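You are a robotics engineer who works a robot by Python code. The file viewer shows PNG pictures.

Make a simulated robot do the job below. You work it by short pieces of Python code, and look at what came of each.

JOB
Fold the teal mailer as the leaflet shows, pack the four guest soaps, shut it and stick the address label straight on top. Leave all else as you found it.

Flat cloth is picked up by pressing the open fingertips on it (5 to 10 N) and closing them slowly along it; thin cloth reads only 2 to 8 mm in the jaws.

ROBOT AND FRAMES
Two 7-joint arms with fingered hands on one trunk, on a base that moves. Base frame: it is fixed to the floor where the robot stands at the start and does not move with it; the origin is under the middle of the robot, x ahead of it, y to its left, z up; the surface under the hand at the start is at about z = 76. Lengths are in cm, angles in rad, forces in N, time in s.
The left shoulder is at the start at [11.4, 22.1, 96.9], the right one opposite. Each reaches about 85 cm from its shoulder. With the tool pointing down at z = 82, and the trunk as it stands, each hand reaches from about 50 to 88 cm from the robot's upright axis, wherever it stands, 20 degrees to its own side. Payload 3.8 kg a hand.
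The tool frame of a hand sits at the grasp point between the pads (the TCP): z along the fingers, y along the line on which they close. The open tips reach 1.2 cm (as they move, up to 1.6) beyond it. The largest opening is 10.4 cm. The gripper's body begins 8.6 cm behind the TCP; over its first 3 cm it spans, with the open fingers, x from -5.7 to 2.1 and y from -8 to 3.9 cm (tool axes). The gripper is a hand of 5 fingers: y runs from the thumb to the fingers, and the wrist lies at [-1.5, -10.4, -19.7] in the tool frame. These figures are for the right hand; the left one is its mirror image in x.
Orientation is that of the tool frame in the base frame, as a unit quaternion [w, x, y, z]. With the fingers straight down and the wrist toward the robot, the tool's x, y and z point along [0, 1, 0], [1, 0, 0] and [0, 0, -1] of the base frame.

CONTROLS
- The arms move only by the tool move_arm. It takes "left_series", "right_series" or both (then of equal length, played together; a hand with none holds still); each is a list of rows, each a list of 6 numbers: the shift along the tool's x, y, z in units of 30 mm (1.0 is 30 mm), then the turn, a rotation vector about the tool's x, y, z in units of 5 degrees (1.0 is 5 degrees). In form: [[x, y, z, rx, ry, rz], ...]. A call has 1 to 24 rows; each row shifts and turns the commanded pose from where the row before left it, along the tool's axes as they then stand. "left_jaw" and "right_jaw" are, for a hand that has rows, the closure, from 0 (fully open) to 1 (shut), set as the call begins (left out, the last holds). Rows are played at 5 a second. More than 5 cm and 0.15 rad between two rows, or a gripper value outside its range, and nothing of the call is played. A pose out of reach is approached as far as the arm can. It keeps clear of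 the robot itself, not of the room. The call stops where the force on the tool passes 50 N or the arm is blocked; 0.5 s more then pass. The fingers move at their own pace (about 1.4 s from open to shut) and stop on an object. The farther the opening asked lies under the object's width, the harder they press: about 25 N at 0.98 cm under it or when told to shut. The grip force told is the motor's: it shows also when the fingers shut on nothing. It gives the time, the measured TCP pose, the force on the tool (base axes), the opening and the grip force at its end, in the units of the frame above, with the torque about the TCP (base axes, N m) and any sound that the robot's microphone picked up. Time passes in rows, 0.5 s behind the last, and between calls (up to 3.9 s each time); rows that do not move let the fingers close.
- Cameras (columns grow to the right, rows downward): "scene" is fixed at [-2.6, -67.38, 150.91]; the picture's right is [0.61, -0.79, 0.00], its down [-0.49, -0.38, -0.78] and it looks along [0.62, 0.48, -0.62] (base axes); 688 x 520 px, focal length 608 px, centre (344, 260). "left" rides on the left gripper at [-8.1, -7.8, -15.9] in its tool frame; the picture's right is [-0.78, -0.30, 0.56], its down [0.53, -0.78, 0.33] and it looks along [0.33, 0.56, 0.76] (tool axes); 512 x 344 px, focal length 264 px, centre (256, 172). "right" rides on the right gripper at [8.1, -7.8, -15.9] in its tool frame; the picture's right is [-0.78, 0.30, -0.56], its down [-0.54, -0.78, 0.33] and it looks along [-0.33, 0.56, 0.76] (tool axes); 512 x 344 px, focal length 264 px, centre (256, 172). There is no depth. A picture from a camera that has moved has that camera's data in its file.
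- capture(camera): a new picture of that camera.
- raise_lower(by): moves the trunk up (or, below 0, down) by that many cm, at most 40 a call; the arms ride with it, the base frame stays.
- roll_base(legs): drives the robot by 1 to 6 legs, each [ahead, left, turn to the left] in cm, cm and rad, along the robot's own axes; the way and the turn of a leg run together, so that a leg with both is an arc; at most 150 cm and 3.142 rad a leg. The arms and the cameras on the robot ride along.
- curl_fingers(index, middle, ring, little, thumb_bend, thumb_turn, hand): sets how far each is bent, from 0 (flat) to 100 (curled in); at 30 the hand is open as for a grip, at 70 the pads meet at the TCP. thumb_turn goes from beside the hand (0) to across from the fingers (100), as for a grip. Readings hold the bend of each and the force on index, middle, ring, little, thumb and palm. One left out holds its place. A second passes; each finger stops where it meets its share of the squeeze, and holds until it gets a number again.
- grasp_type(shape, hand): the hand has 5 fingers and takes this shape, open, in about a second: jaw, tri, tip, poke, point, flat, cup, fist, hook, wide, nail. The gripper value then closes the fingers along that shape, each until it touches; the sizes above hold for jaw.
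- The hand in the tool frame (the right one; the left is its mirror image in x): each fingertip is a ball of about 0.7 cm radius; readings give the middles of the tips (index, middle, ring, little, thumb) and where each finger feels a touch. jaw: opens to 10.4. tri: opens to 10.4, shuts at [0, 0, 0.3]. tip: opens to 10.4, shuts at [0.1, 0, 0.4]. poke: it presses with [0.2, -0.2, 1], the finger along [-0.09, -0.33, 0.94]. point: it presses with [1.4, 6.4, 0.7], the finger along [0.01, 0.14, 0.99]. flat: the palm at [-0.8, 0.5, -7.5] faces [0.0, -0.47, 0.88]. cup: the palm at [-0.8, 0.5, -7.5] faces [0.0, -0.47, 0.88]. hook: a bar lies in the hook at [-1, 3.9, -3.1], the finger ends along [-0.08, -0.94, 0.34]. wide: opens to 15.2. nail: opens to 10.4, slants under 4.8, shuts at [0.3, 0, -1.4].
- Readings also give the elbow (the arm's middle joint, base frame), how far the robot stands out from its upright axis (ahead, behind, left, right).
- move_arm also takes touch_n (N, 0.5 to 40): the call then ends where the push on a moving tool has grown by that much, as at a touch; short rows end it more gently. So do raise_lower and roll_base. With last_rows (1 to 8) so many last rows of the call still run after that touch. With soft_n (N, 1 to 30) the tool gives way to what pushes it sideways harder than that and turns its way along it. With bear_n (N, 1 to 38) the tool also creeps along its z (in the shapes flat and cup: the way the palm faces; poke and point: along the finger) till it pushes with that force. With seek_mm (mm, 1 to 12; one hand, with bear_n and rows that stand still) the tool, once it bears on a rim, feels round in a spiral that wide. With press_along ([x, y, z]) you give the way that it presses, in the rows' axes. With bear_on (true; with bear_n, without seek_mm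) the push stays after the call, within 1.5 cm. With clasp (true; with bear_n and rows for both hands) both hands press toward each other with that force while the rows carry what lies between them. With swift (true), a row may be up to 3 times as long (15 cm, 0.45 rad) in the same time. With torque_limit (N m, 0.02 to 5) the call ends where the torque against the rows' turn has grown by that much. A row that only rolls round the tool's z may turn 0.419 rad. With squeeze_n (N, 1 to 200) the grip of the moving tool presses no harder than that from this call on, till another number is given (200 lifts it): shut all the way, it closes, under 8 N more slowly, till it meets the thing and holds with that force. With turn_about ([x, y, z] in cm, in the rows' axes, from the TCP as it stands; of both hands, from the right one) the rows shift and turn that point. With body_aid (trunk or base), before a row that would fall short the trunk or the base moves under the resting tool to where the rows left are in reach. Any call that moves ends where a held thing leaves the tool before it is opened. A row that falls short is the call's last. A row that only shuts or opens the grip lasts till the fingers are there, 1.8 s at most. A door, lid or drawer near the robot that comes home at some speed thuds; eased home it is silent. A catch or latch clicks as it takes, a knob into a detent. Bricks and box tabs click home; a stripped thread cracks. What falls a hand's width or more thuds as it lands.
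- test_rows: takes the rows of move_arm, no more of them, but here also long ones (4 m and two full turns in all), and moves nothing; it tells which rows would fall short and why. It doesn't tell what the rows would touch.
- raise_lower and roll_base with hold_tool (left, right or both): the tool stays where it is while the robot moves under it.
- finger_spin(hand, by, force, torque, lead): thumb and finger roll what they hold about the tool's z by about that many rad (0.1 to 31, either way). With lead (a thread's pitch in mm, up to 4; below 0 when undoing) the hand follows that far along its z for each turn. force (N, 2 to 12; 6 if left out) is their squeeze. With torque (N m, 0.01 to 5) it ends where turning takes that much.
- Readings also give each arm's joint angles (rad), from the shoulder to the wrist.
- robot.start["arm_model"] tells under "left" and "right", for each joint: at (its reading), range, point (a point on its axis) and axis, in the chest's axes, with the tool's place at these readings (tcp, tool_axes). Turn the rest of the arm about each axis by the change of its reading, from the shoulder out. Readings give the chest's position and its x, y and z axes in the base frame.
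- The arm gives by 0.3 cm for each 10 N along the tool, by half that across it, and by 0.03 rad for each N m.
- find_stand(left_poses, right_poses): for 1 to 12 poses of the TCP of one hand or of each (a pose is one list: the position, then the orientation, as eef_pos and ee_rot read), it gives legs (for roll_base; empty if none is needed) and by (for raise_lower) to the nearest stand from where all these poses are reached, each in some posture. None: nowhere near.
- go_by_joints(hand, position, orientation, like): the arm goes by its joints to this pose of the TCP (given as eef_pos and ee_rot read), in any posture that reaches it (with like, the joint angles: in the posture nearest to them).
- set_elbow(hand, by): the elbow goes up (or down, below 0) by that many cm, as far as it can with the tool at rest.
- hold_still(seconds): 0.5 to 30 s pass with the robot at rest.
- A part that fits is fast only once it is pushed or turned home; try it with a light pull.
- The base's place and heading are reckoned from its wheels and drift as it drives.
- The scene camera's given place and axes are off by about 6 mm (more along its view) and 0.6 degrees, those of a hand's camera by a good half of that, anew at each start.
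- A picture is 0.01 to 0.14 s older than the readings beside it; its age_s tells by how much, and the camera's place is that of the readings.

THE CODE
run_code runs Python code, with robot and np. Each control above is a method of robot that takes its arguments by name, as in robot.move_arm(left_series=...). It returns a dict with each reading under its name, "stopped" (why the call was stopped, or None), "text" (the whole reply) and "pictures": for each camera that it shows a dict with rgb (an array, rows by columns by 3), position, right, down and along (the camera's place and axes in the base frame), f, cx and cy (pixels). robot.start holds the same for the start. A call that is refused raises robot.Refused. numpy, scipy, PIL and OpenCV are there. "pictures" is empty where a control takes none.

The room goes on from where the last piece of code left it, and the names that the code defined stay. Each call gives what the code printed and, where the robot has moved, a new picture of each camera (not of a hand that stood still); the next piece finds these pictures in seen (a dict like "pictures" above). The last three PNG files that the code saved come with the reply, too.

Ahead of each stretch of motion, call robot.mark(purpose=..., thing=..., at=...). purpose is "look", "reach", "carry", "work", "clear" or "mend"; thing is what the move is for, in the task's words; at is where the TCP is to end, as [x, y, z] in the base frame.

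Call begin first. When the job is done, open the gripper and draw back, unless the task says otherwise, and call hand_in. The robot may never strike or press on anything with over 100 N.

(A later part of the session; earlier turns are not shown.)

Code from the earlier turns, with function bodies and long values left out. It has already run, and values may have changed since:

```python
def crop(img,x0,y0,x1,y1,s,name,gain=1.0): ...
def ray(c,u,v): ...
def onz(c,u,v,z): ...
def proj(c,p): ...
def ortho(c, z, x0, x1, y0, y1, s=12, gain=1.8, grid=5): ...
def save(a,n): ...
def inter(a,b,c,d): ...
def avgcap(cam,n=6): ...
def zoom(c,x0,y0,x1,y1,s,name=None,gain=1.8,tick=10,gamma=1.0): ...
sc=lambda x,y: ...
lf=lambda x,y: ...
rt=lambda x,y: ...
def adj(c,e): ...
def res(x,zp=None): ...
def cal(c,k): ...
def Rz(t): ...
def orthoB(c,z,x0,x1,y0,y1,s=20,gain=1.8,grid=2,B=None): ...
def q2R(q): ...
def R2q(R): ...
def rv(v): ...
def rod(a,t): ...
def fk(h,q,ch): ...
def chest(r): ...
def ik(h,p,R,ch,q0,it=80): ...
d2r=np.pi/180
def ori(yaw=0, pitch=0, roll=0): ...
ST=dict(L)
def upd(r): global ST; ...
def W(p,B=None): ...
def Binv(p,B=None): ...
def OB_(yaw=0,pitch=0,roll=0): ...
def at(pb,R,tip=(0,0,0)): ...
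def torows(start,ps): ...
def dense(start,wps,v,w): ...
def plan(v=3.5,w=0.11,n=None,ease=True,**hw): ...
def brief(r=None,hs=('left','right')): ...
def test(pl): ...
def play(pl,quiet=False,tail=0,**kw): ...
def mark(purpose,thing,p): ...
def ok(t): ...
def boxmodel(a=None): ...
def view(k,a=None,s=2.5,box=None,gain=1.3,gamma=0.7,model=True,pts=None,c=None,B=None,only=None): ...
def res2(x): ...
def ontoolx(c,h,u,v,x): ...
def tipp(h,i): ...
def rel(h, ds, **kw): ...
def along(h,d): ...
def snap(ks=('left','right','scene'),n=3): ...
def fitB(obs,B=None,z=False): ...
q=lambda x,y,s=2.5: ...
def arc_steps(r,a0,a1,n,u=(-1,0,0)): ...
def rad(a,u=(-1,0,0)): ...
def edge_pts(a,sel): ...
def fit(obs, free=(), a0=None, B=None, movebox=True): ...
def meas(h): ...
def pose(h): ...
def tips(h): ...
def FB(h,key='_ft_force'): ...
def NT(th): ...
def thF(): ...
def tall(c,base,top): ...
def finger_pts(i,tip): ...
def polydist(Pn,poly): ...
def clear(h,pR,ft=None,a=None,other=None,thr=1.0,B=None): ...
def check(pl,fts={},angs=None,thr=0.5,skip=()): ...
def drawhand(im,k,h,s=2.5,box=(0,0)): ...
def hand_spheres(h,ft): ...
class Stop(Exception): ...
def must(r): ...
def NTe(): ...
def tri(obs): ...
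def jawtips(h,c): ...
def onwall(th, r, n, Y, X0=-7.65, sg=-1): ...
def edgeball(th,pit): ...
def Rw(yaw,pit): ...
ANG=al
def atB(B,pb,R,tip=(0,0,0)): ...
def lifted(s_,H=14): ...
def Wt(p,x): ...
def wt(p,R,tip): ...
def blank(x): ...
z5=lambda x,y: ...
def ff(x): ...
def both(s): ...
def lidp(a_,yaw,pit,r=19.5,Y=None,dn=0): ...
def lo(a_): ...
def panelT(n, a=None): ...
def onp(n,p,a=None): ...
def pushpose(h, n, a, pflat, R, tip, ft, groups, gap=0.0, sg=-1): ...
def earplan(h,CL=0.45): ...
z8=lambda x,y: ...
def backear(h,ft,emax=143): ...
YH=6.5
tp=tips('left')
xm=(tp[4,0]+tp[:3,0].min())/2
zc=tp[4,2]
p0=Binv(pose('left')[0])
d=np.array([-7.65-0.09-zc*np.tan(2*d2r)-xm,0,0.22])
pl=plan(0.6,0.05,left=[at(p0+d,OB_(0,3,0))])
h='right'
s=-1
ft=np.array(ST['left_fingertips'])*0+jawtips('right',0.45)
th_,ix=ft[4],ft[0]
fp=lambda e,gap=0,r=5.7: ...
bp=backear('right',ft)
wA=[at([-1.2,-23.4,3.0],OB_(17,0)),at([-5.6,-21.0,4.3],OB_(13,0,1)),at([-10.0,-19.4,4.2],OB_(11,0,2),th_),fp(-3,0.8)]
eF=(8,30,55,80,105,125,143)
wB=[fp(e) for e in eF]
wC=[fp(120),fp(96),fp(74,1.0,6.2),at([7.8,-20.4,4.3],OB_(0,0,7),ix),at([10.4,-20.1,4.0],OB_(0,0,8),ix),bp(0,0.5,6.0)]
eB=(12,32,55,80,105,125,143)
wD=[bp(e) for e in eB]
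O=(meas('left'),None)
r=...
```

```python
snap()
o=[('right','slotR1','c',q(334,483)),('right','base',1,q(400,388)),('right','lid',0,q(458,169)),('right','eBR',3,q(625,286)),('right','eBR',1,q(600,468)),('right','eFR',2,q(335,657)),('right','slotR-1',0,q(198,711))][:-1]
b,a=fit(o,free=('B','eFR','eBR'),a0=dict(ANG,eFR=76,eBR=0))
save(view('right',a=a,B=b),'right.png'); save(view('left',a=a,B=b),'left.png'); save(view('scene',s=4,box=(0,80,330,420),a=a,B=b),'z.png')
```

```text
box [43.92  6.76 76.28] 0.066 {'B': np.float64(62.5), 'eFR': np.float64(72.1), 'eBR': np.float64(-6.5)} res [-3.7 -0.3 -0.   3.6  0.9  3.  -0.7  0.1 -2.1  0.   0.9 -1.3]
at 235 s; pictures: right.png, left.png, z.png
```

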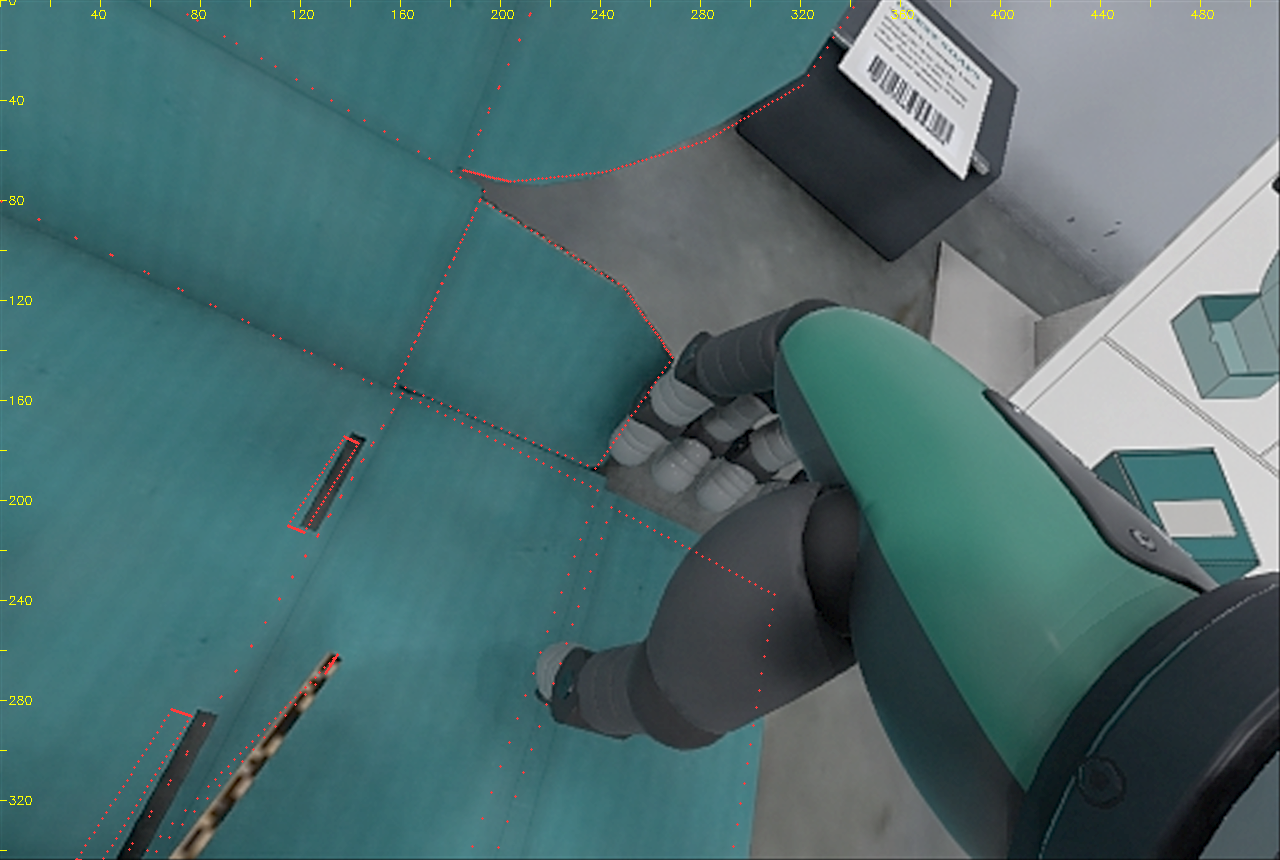

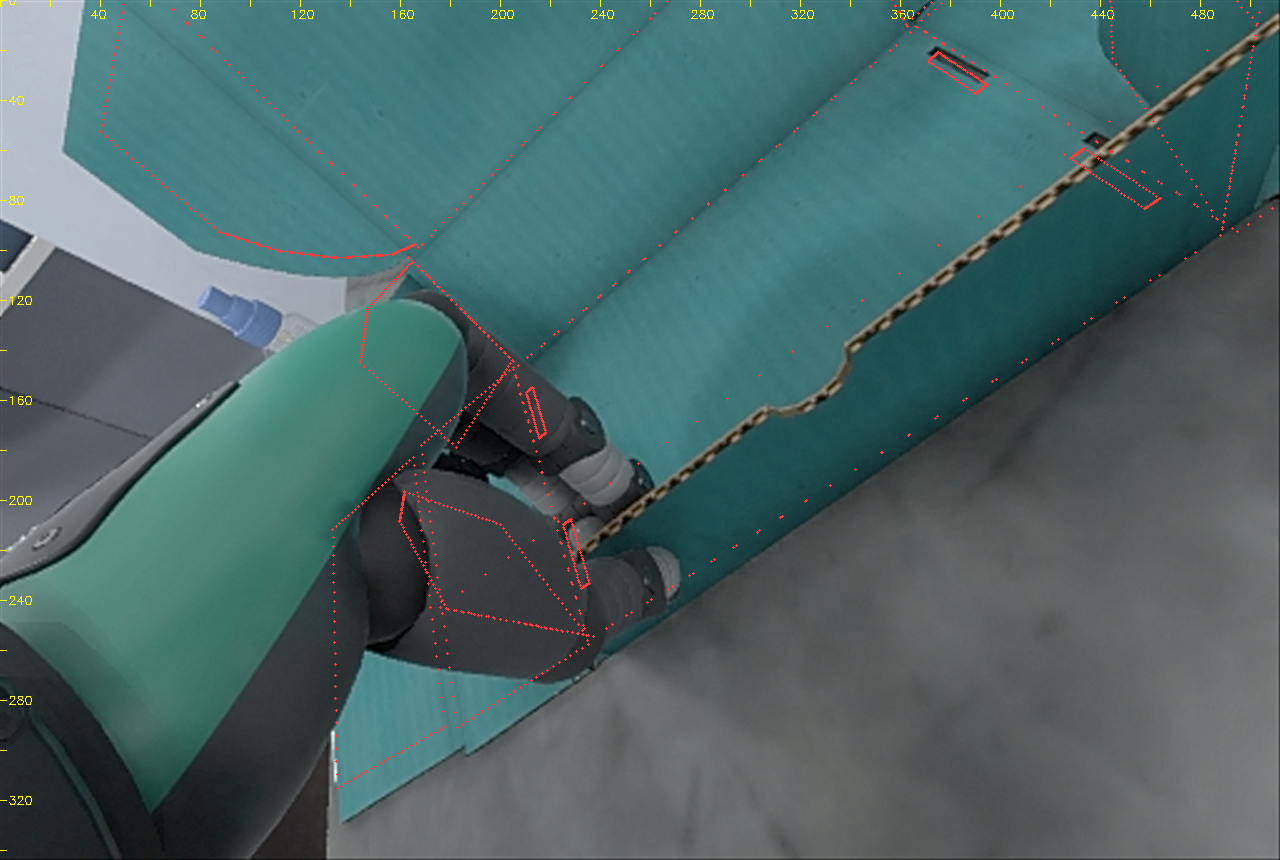

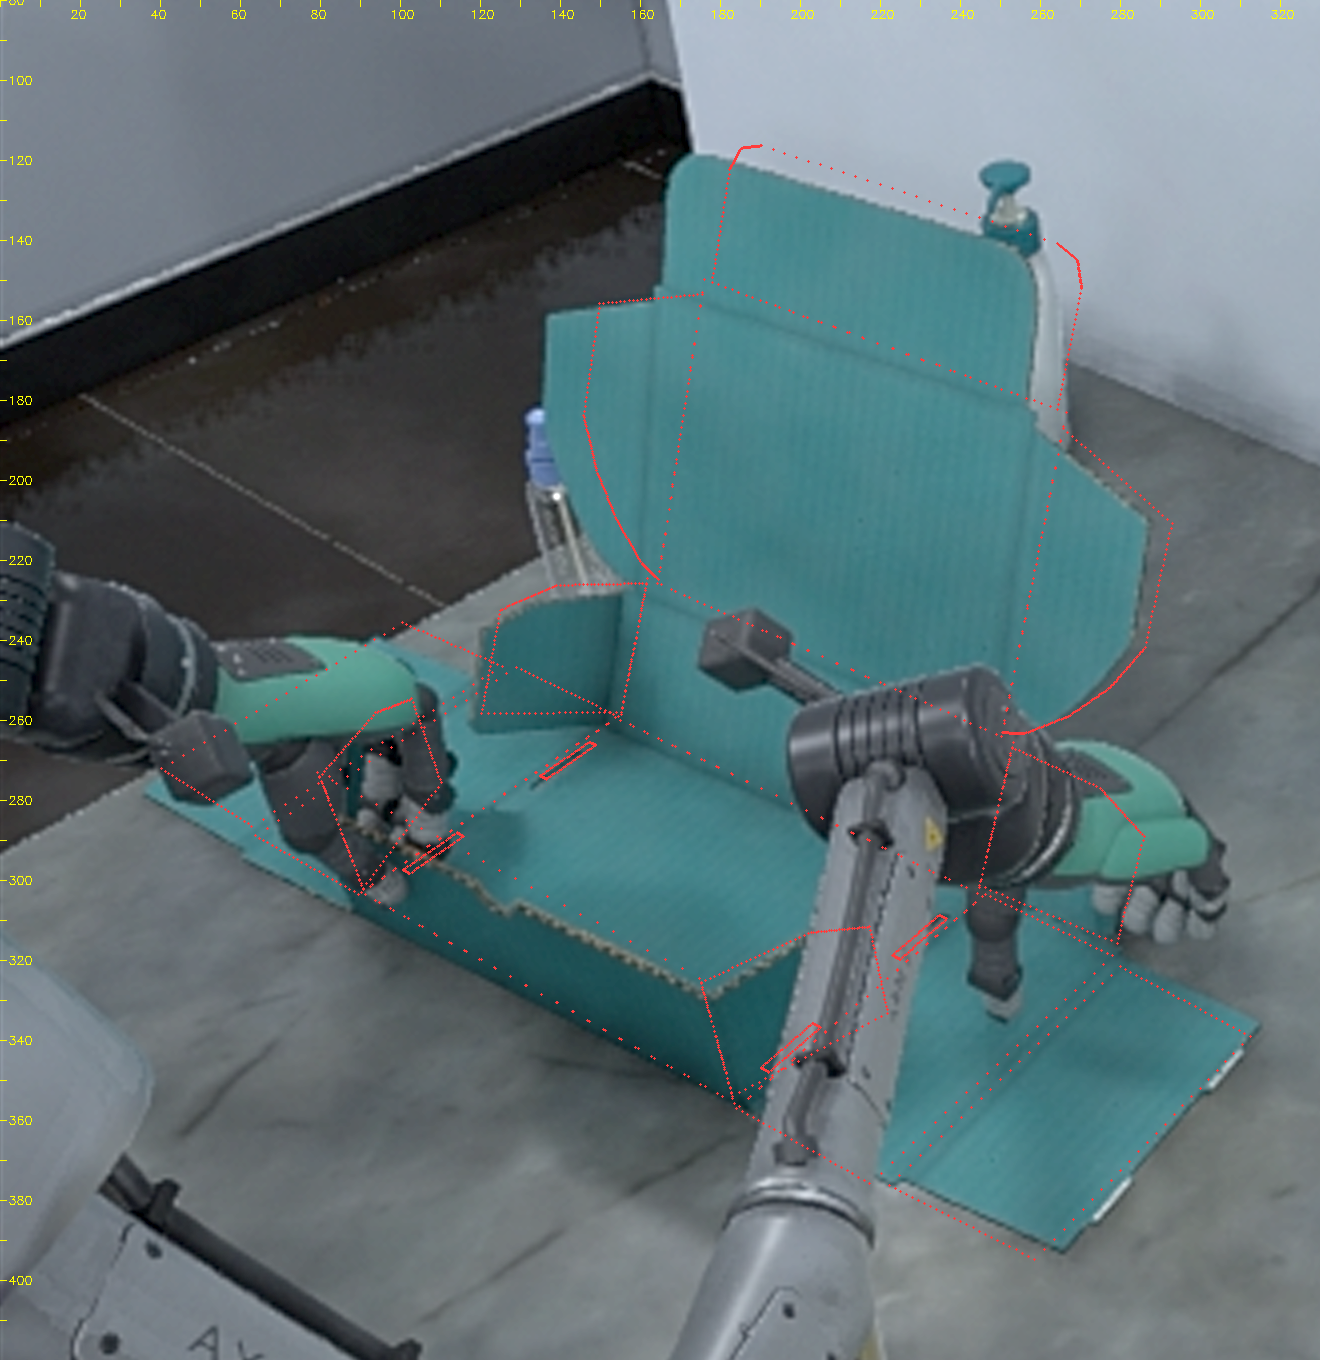

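```python
z4=lambda x,y,x0=0,y0=80:(x0+x/4,y0+y/4)
o2=o+[('scene','iR',2,z4(1260,1026)),('scene','iR',1,z4(1063,1252)),('scene','iL',1,z4(146,793)),('scene','wL',5,z4(548,315)),('scene','wR',5,z4(1146,517)),('scene','F',1,z4(712,997)),('left','iL',1,q(341,822)),('left','slotR1','c',q(958,62)),('left','wL',4,q(64,151)),('left','F',(1,2),q(1200,72)),('left','F',(1,2),q(660,485)),('scene','eBL',1,z4(478,732))]
b,a=fit(o2,free=('B','lid','eFR','eBR','F','eBL'),a0=dict(ANG,eFR=76,eBR=0))
BX=b; ANG.update(a); print(tips('right'),tips('left'))
save(view('right'),'right.png')
```

```text
box [43.63  6.36 76.28] 0.108 {'B': np.float64(64.0), 'lid': np.float64(9.5), 'eFR': np.float64(75.7), 'eBR': np.float64(-1.2), 'F': np.float64(84.0), 'eBL': np.float64(80.6)} res [-0.1 -0.9  1.4  2.2 -0.3  1.8 -0.5 -0.8 -0.4  0.3  0.7 -1.8  0.5 -0.3 -0.5  0.  -0.6 -0.8  0.1 -0.5  0.1  1.3 -1.3 -1.6  2.6 -2.1  0.1  1.8 55.3
 41.   1.3  0.7 -0.2  0.3]
[[  7.74 -18.72   2.81]
 [  7.66 -20.46   2.68]
 [  7.54 -22.02   2.86]
 [  7.55 -23.68   3.89]
 [  0.48 -18.74   2.84]] [[-7.85  5.88  4.76]
 [-7.67  7.52  4.79]
 [-7.9   9.1   5.15]
 [-7.98 10.66  6.32]
 [-9.05  6.36  4.71]]
at 235 s; pictures: right.png
```

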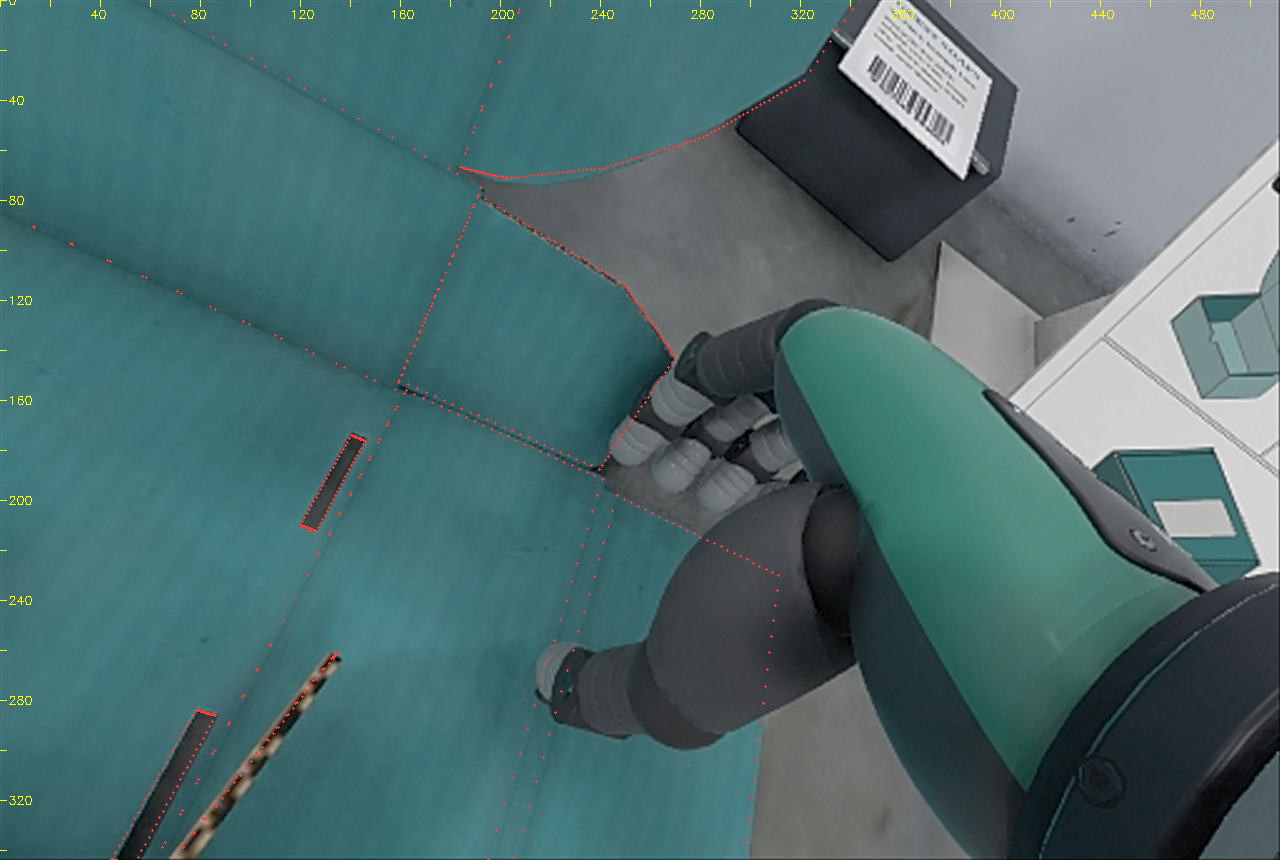

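```python
ANG.update(eBL=78)
mark('work','mailer front wall',meas('left')[0])
r=upd(robot.move_arm(left_series=[[0]*6]*3,bear_n=24,bear_on=True,squeeze_n=26,left_jaw=1.0)); brief(r,('left',))
ft=np.array(ST['right_fingertips']); ix=ft[0]; bp=backear('right',ft)
wC=[at([8.0,-20.3,3.2],OB_(-3,0,8),ix),at([10.9,-20.3,3.4],OB_(0,0,8),ix),bp(0,0.5,6.0)]
pl=plan(1.6,0.1,right=wC); check(pl,{},thr=0.7)
mark('reach','back right ear',wC[-1][0]); must(play(pl))
wD=[bp(e) for e in (12,32,55,78)]
mark('work','back right ear',bp(140)[0]); must(play(plan(2.0,0.1,right=wD)))
snap(n=1); save(view('right',a=dict(ANG,eBR=78)),'right.png'); save(view('left',a=dict(ANG,eBR=78)),'left.png'); brief()
```

```text
t 236.2 stopped: None
  left B [-8.1   6.41  4.41] F [-2.8, 1.0, 22.2] T [0.06, 0.03, -0.09] gap 0.02 ff [16.8, 5.9, 3.0, 0.7, 27.2, 0.1] q [0.04, 0.73, -0.82, 2.22, -0.16, -1.26, 1.09]
   ['left_mean force: [-2.97, 0.24, 18.66]', 'left_still pressing with: 24', 'left_touch: [[-0.37, 0.11, 0.43], [1.08, 0.01, 0.33], [2.71, -0.15, 0.03], [4.17, -0.25, -1.26], [-0.05, -0.23, 0.14]]', 'right_mean force: [-0.41, 0.02, 0.0]', "left joints allow a turn about the tool's z of: [4.538, -1.396]"]
check right {'f0-eBR': (0.5, 5)}
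t 237.8 stopped: None
  right B [  7.43 -18.14   2.84] F [0.2, 0.2, 0.6] T [-0.04, 0.01, -0.02] gap 5.84 ff [0.0, 0.0, 0.1, 0.1, 0.1, 0.0] q [0.45, 0.45, -0.68, 1.55, 0.37, -0.97, 0.6]
   ['left_still pressing with: 24', 'left_touch: [[-0.42, 0.11, 0.36], [1.13, -0.02, 0.22], [2.62, -0.16, -0.04], [4.19, -0.27, -1.25], [-0.01, -0.18, 0.26]]', "right joints allow a turn about the tool's z of: [2.094, -1.745]"]
t 239.4 stopped: None
  right B [  0.58 -14.92   5.31] F [0.7, -0.7, -0.2] T [-0.01, 0.02, -0.01] gap 5.85 ff [1.1, 0.0, 0.0, 0.1, 0.1, 0.0] q [0.33, 0.6, -0.7, 1.84, 0.51, -0.98, 0.55]
   ['left_still pressing with: 24', 'left_touch: [[-0.44, 0.14, 0.38], [1.06, 0.0, 0.3], [2.74, -0.23, -0.02], [4.12, -0.28, -1.09], [0.0, -0.22, 0.23]]', 'right_touch: [[1.03, 3.47, 0.48], -, -, -, -]', "right joints allow a turn about the tool's z of: [1.745, -3.142]"]
t 239.4 stopped: None
  left B [-8.04  6.3   4.24] F [-2.5, 1.4, 21.7] T [0.01, 0.03, -0.08] gap 0.02 ff [16.9, 6.0, 2.9, 0.8, 27.1, 0.1] q [0.04, 0.73, -0.82, 2.22, -0.16, -1.26, 1.1]
  right B [  0.58 -14.92   5.31] F [0.7, -0.7, -0.2] T [-0.01, 0.02, -0.01] gap 5.85 ff [1.1, 0.0, 0.0, 0.1, 0.1, 0.0] q [0.33, 0.6, -0.7, 1.84, 0.51, -0.98, 0.55]
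at 239 s; pictures: scene, right, right.png, left.png
```

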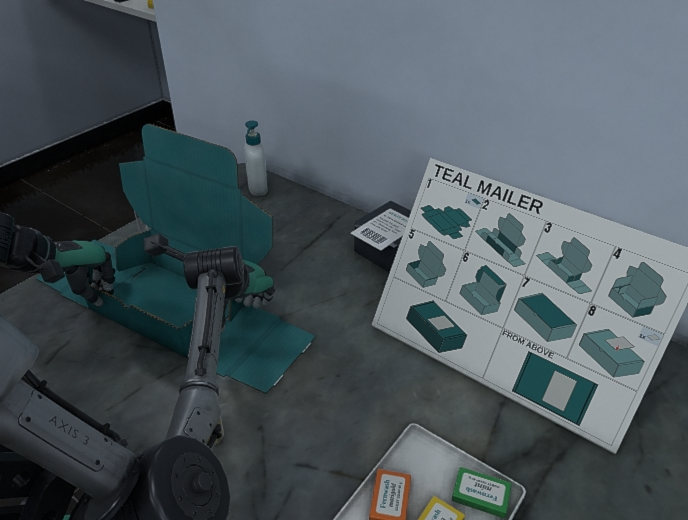

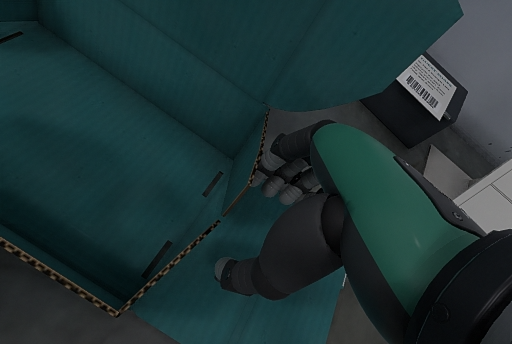

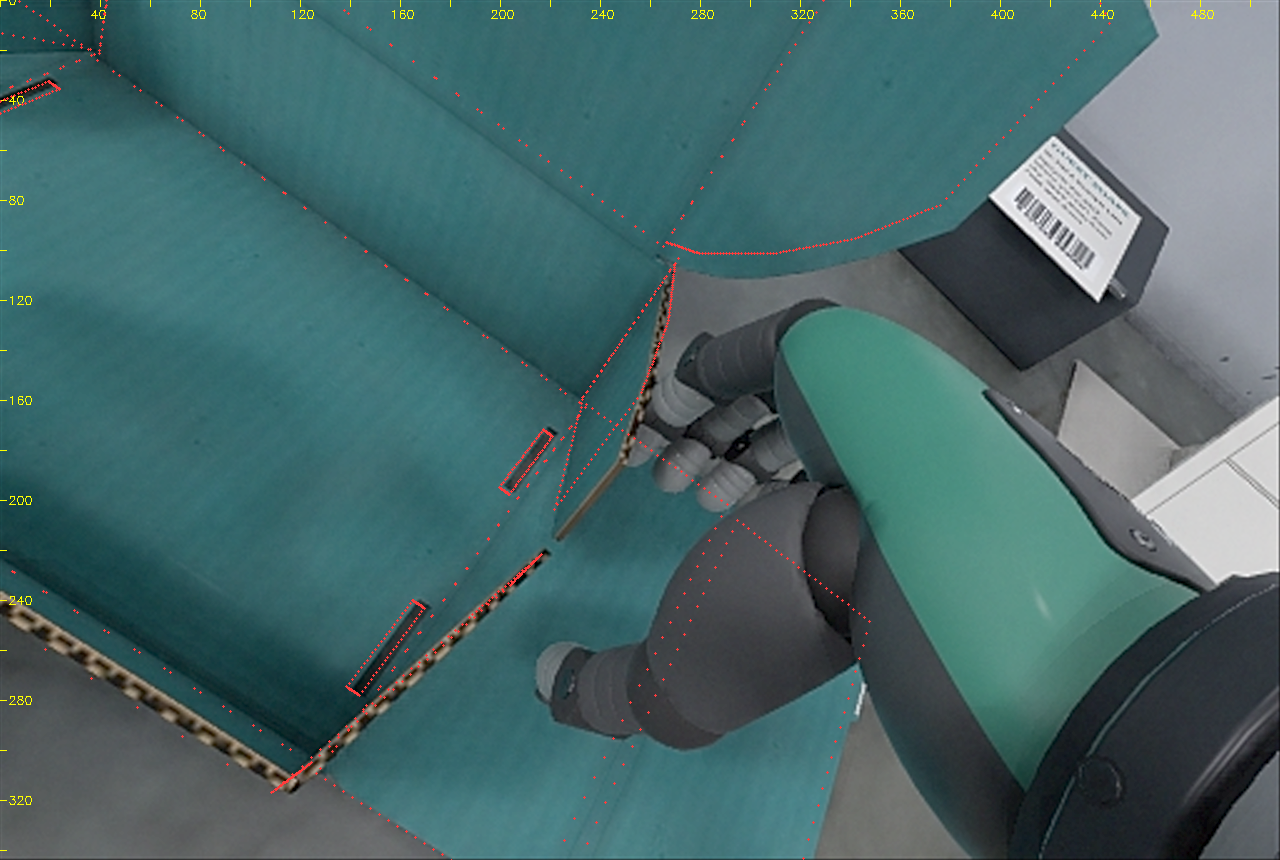

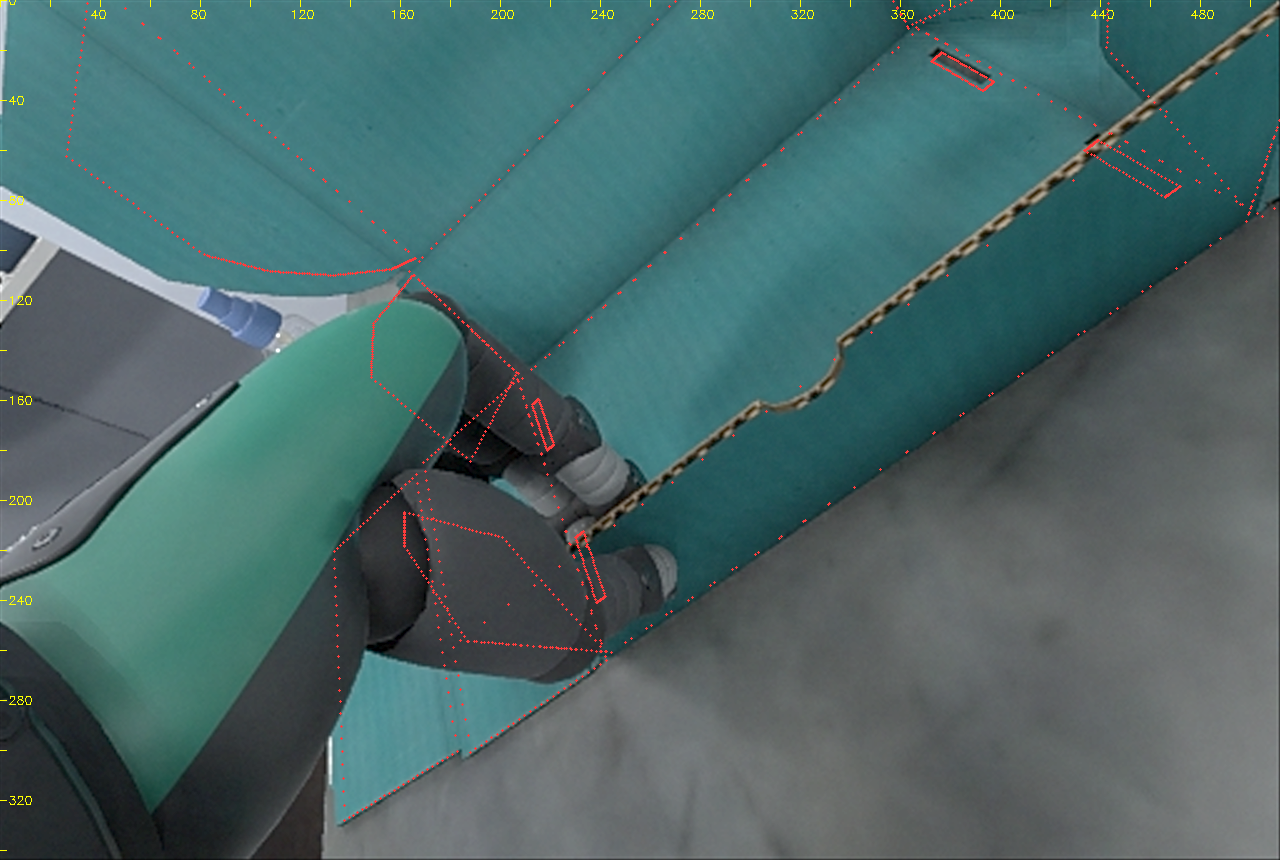

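```python
ANG.update(B=68,lid=6)
bp=backear('right',ft)
wD=[bp(e) for e in (100,122,142)]
must(play(plan(1.6,0.1,right=wD)))
snap(('right',),1); save(view('right',a=dict(ANG,eBR=140)),'right.png')
ch=chest(ST); q0=ST['right_joint angles']
for nm,pb,pit in [('under',[-1.5,-26,3.6],38),('45',[-1.5,-21,10.5],35),('90',[-1.5,-10,13],-20),('160',[-1.5,-7.5,9.5],-55),('160b',[-1.5,-7.5,9.5],-45),('push',[0,-23,10],25),('sq',[0,-11.5,3],0)]:
    q_,e,m,pts=ik('right',*at(pb,OB_(90,pit)),ch,q0); print(nm,round(e,2),round(m,2),np.round(q_,2),'elbow',np.round(pts[3],1),'wrist',np.round(pts[5],1))
```

```text
t 240.9 stopped: None
  right B [ 1.48 -9.61  4.59] F [-1.1, -1.2, 0.5] T [0.01, -0.01, -0.01] gap 5.64 ff [0.0, 0.8, 0.0, 0.1, 0.2, 0.0] q [0.48, 0.52, -0.8, 1.65, 0.8, -0.92, 0.21]
   ['left_still pressing with: 24', 'left_touch: [[-0.38, 0.08, 0.38], [1.18, 0.04, 0.31], [2.68, -0.22, -0.04], [4.19, -0.36, -1.2], [0.08, -0.24, 0.19]]', 'right_touch: [-, [-1.0, 5.48, -0.53], -, -, -]', "right joints allow a turn about the tool's z of: [2.094, -1.745]"]
under 0.0 0.32 [ 0.65  0.46 -0.44  0.65  1.9  -1.69 -2.01] elbow [ 19.7 -34.  103.6] wrist [ 48.6 -39.7  89. ]
45 0.0 0.5 [ 0.5   0.57 -0.44  1.2   1.94 -1.51 -1.66] elbow [ 15.7 -36.9 102.6] wrist [ 48.  -34.3  97. ]
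90 0.0 0.67 [ 1.14  0.51 -1.34  1.62  1.33 -1.34 -0.64] elbow [ 26.6 -33.9 112.4] wrist [ 45.   -6.6 111.4]
160 0.0 0.41 [ 1.31  0.02 -1.72  1.19  1.19 -1.6  -0.43] elbow [ 30.1 -19.7 114.6] wrist [ 43.3   9.  105.6]
160b 0.0 0.5 [ 1.28  0.15 -1.64  1.33  1.2  -1.51 -0.45] elbow [ 30.  -23.6 114.2] wrist [ 43.7   5.4 107.1]
push 0.0 0.55 [ 0.6   0.64 -0.56  1.21  1.88 -1.45 -1.61] elbow [ 17.2 -38.3 104.6] wrist [ 49.5 -34.   99.7]
sq 0.0 0.87 [ 0.76  0.5  -1.02  1.35  1.43 -1.14 -1.16] elbow [ 21.  -34.  104.7] wrist [ 47.5 -15.3  99. ]
at 241 s; pictures: scene, right, right.png
```

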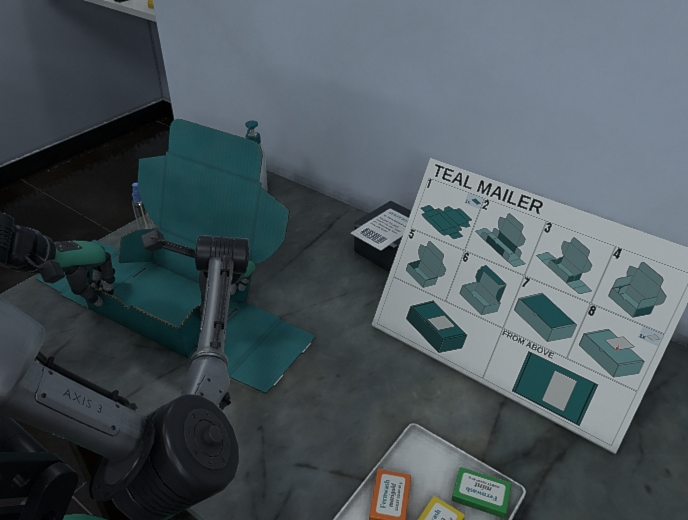

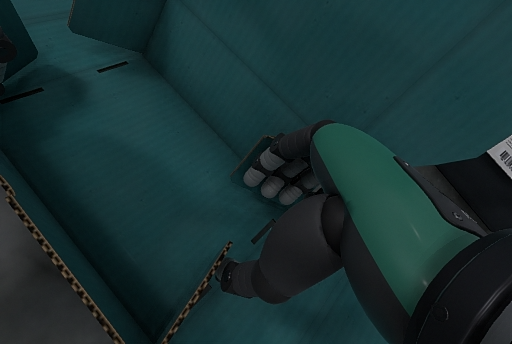

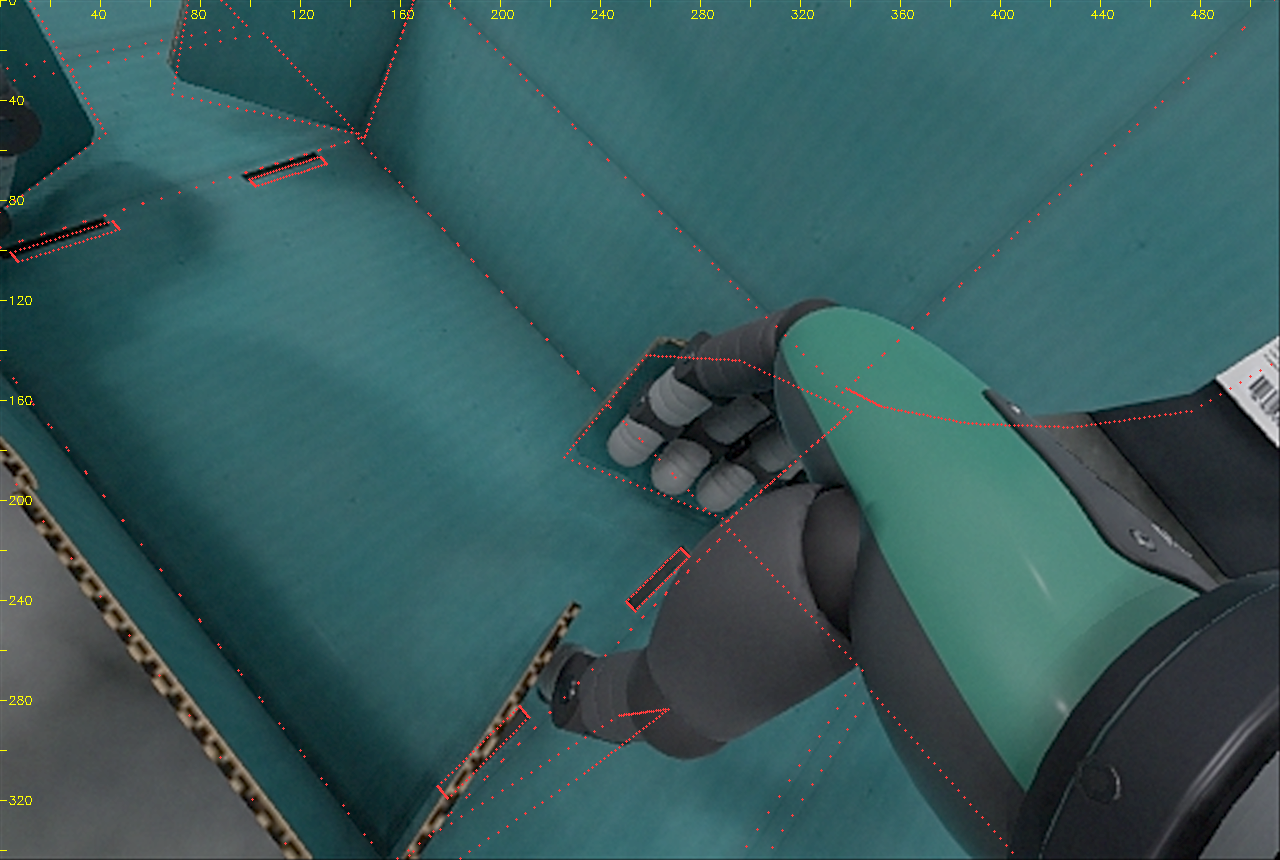

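```python
ANG.update(eBR=76,B=66)
ft=np.array(ST['right_fingertips']); TT=ft[4]
def tiltpose(pR,tl,B=None):
    # pose carried along as the box tips about its back crease
    B=B or BX; c=W([7.65,0,0],B); Rr=Rz(B['th'])@rv([0,tl*d2r,0])@Rz(-B['th']); return (c+Rr@(pR[0]-c),Rr@pR[1])
HOLD=meas('left'); HOLD=(HOLD[0]+np.array([0,0,0.15]),HOLD[1])
Bn=dict(c=np.array([43.2,6.0,76.28]),th=0.06)
wR=[bp(120),bp(95),bp(72,1.2,6.0),at([-0.2,-21.5,8.3],OB_(35,10,4)),atB(Bn,[-1.6,-28.5,5.2],ori(72,28),TT),atB(Bn,[-1.6,-30.2,1.2],ori(90,38),TT)]
pl=plan(3.0,0.125,right=wR); N=len(pl['right']); k=N-8
l0=pose('left'); pl['left']=[l0]*k+[tiltpose(HOLD,14.5*s_) for s_ in (0.03,0.14,0.3,0.48,0.66,0.82,0.94,1)]
check({'right':pl['right']},{},thr=0.7); t=test(pl)
if ok(t):
    mark('reach','right side flap',wR[-1][0]); must(play({'right':pl['right'][:k]},quiet=True)) if False else None
    r=play(pl)
    snap(); save(view('right',model=False),'right.png'); save(view('left',model=False),'left.png'); save(view('scene',s=4,box=(0,100,330,440),model=False),'z.png')
```

```text
check right {'th-eFR': (-1.0, 0), 'f2-eBR': (-0.9, 0), 'f1-eBR': (-0.6, 1), 'f1t-eBR': (-0.6, 1), 'tht-eFR': (-0.5, 0), 'f2t-eBR': (-0.2, 0), 'f3t-eBR': (0.2, 0), 'f0-eBR': (0.5, 1), 'tht-table': (0.5, 15), 'f3-eBR': (0.6, 0)}
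test 16 rows: every row is in reach
left fingertips at the last pose, as now bent (base frame): [[36.7, 11.8, 84.0], [36.7, 13.3, 84.1], [36.5, 14.9, 84.5], [36.6, 16.6, 85.5], [35.6, 12.2, 84.4]]
right fingertips at the last pose, as now bent (base frame): [[42.6, -18.7, 81.6], [44.3, -18.6, 81.6], [45.9, -18.6, 82.0], [47.4, -19.1, 83.1], [43.5, -24.4, 77.3]]
t 245.4 stopped: None
  right B [ -3.27 -27.8    3.37] F [0.7, 0.2, 0.6] T [-0.03, 0.0, -0.01] gap 5.81 ff [0.0, 0.0, 0.1, 0.0, 0.0, 0.1] q [0.58, 0.6, -0.59, 0.78, 2.12, -1.6, -2.01]
  left B [-6.74  6.56  8.23] F [0.0, -1.1, -0.1] T [-0.08, -0.02, -0.03] gap 0.02 ff [15.7, 5.6, 2.1, 0.2, 23.2, 0.0] q [0.21, 0.66, -0.7, 2.19, 0.28, -1.51, 0.91]
   ['left_touch: [[-0.56, 0.23, 0.31], [1.09, 0.06, 0.32], [2.72, -0.15, -0.06], -, [0.0, -0.18, 0.2]]', "left joints allow a turn about the tool's z of: [4.014, -0.698]", "right joints allow a turn about the tool's z of: [1.396, -1.047]"]
at 245 s; pictures: scene, right, left, right.png, left.png, z.png
```

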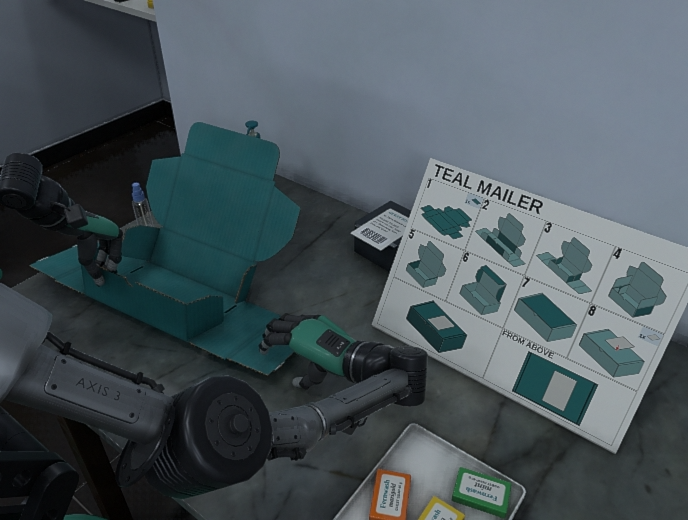

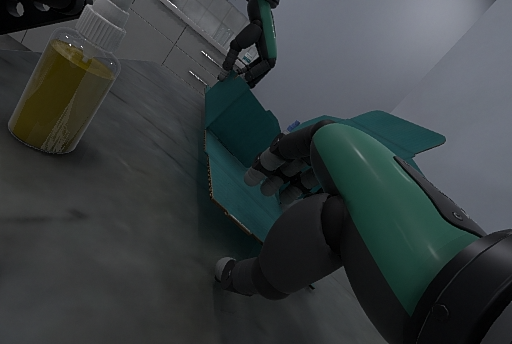

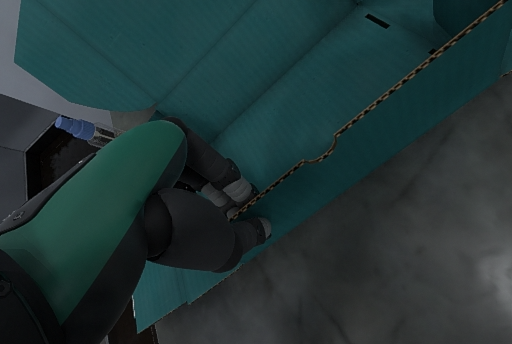

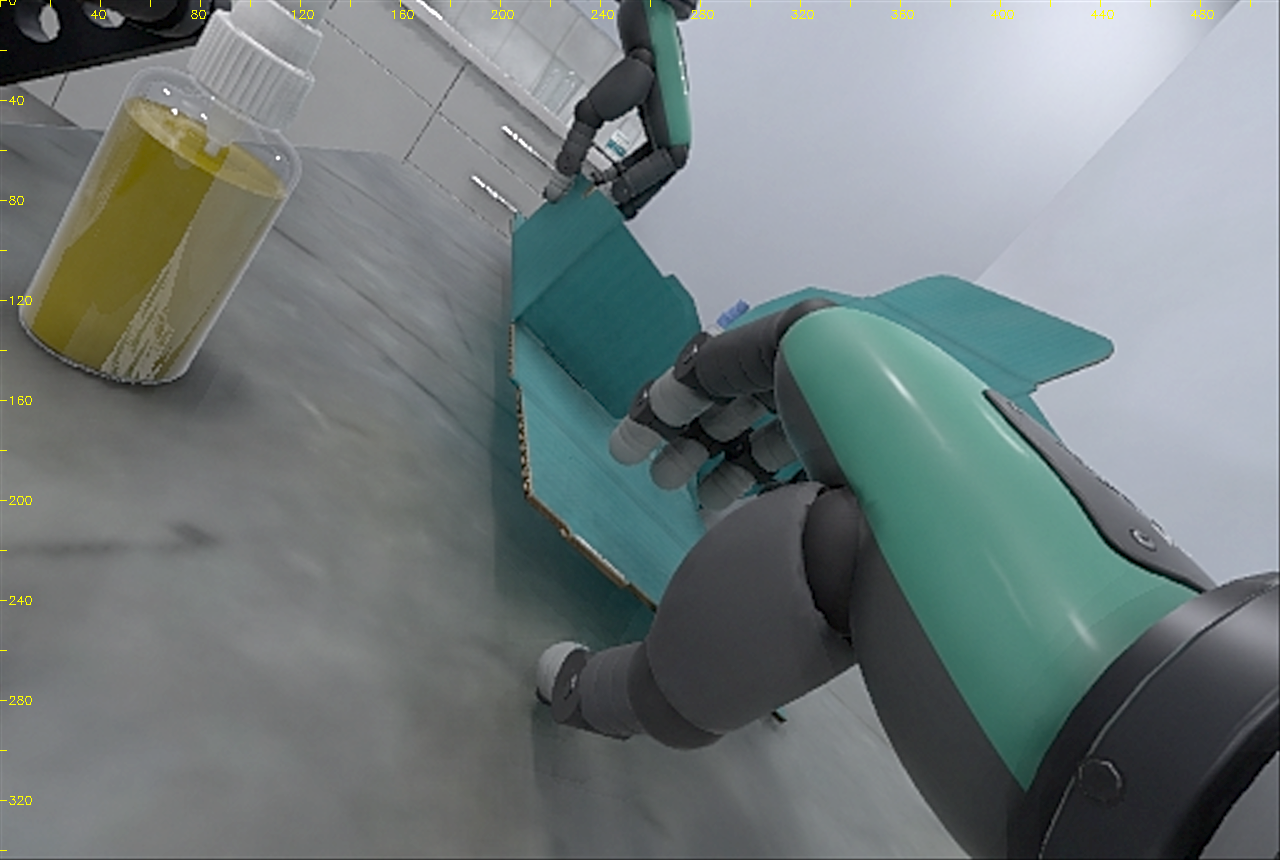

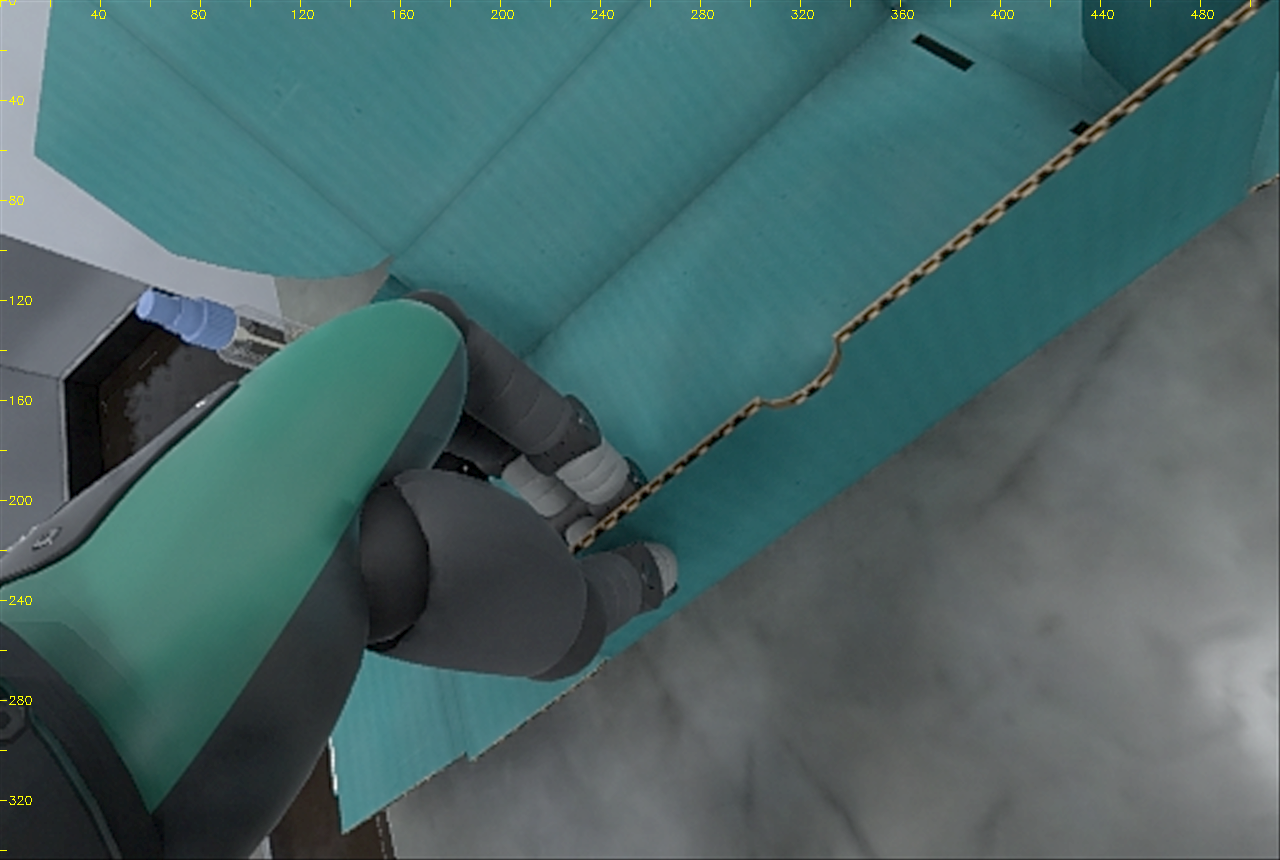

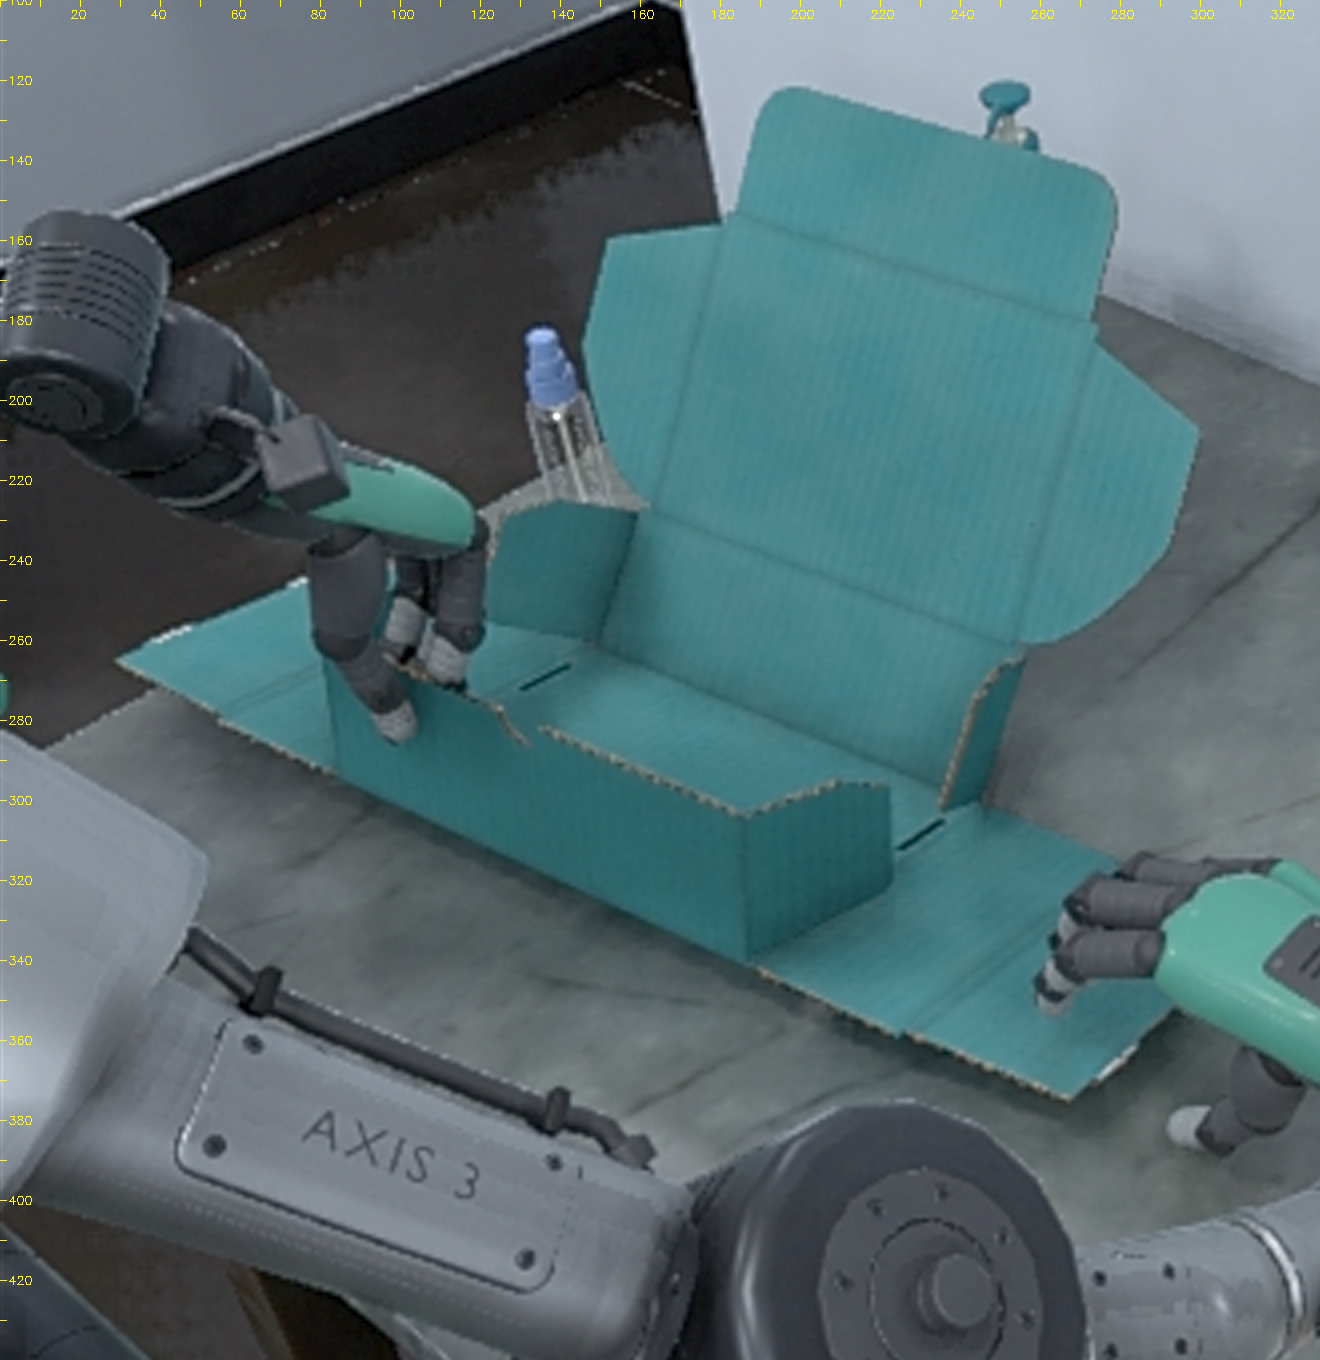

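```python
if '_bm0' not in globals(): _bm0=boxmodel
def boxmodel(a=None):
    M=_bm0(a); tl=(a or {}).get('tilt',0)
    if tl:
        R=rv([0,tl*d2r,0]); c=np.array([7.65,0,0]); M={k:(v-c)@R.T+c for k,v in M.items()}
    return M
z4=lambda x,y,x0=0,y0=100:(x0+x/4,y0+y/4)
o=[('scene','iR',1,z4(1070,1102)),('scene','iL',1,z4(116,661)),('scene','base',1,z4(985,804)),('scene','F',1,z4(748,818)),('scene','base',0,z4(750,962)),('scene','slotL1','c',z4(546,678)),('scene','slotR1','c',z4(921,835)),('scene','eFR',2,z4(888,786)),('scene','eBR',1,z4(944,808)),('scene','lid',0,z4(1016,642)),('scene','wR',5,z4(1199,432)),('scene','wL',5,z4(608,239)),('scene','eBL',1,z4(490,622)),
('right','iR',1,q(528,497)),('right','base',0,q(512,322)),('left','iL',1,q(343,833)),('left','slotR1','c',q(943,52))]
b,a=fit(o,free=('tilt','B','lid','F','eFR','eBR','eBL','oR','oL'),a0=dict(ANG,tilt=14))
BX=b; AT=a; M=boxmodel(a); print(np.round(M['iR'],2),tips('right'),tips('left'))
save(view('right',a=a),'right.png')
```

```text
box [43.56  6.57 76.28] 0.138 {'tilt': np.float64(12.0), 'B': np.float64(60.8), 'lid': np.float64(9.4), 'F': np.float64(90.5), 'eFR': np.float64(79.5), 'eBR': np.float64(70.0), 'eBL': np.float64(87.4), 'oR': np.float64(0.0), 'oL': np.float64(2.5)} res [ 0.4 -0.5 -1.1 -2.  -0.8  0.6 -0.5 -2.5  0.9  0.8 -0.2  0.3  0.4  0.3  0.3 -0.5  0.1 -0.3 -0.   1.2  0.4 -1.  -0.2 -0.1 -0.1  0.2 -0.4 -0.2  0.4
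  1.1  0.6 -0.6  0.3  1.7]
[[ -7.12 -19.8    3.14]
 [ -6.83 -27.     3.08]
 [  7.16 -27.     0.11]
 [  7.46 -19.8    0.05]] [[ -4.44 -24.97   5.21]
 [ -2.73 -24.96   5.36]
 [ -1.16 -25.26   5.64]
 [  0.29 -26.03   6.71]
 [ -4.22 -30.55   0.81]] [[-6.1   6.1   7.7 ]
 [-5.98  7.66  7.78]
 [-5.82  9.18  8.08]
 [-5.54 10.79  9.34]
 [-7.07  6.59  8.13]]
at 245 s; pictures: right.png
```

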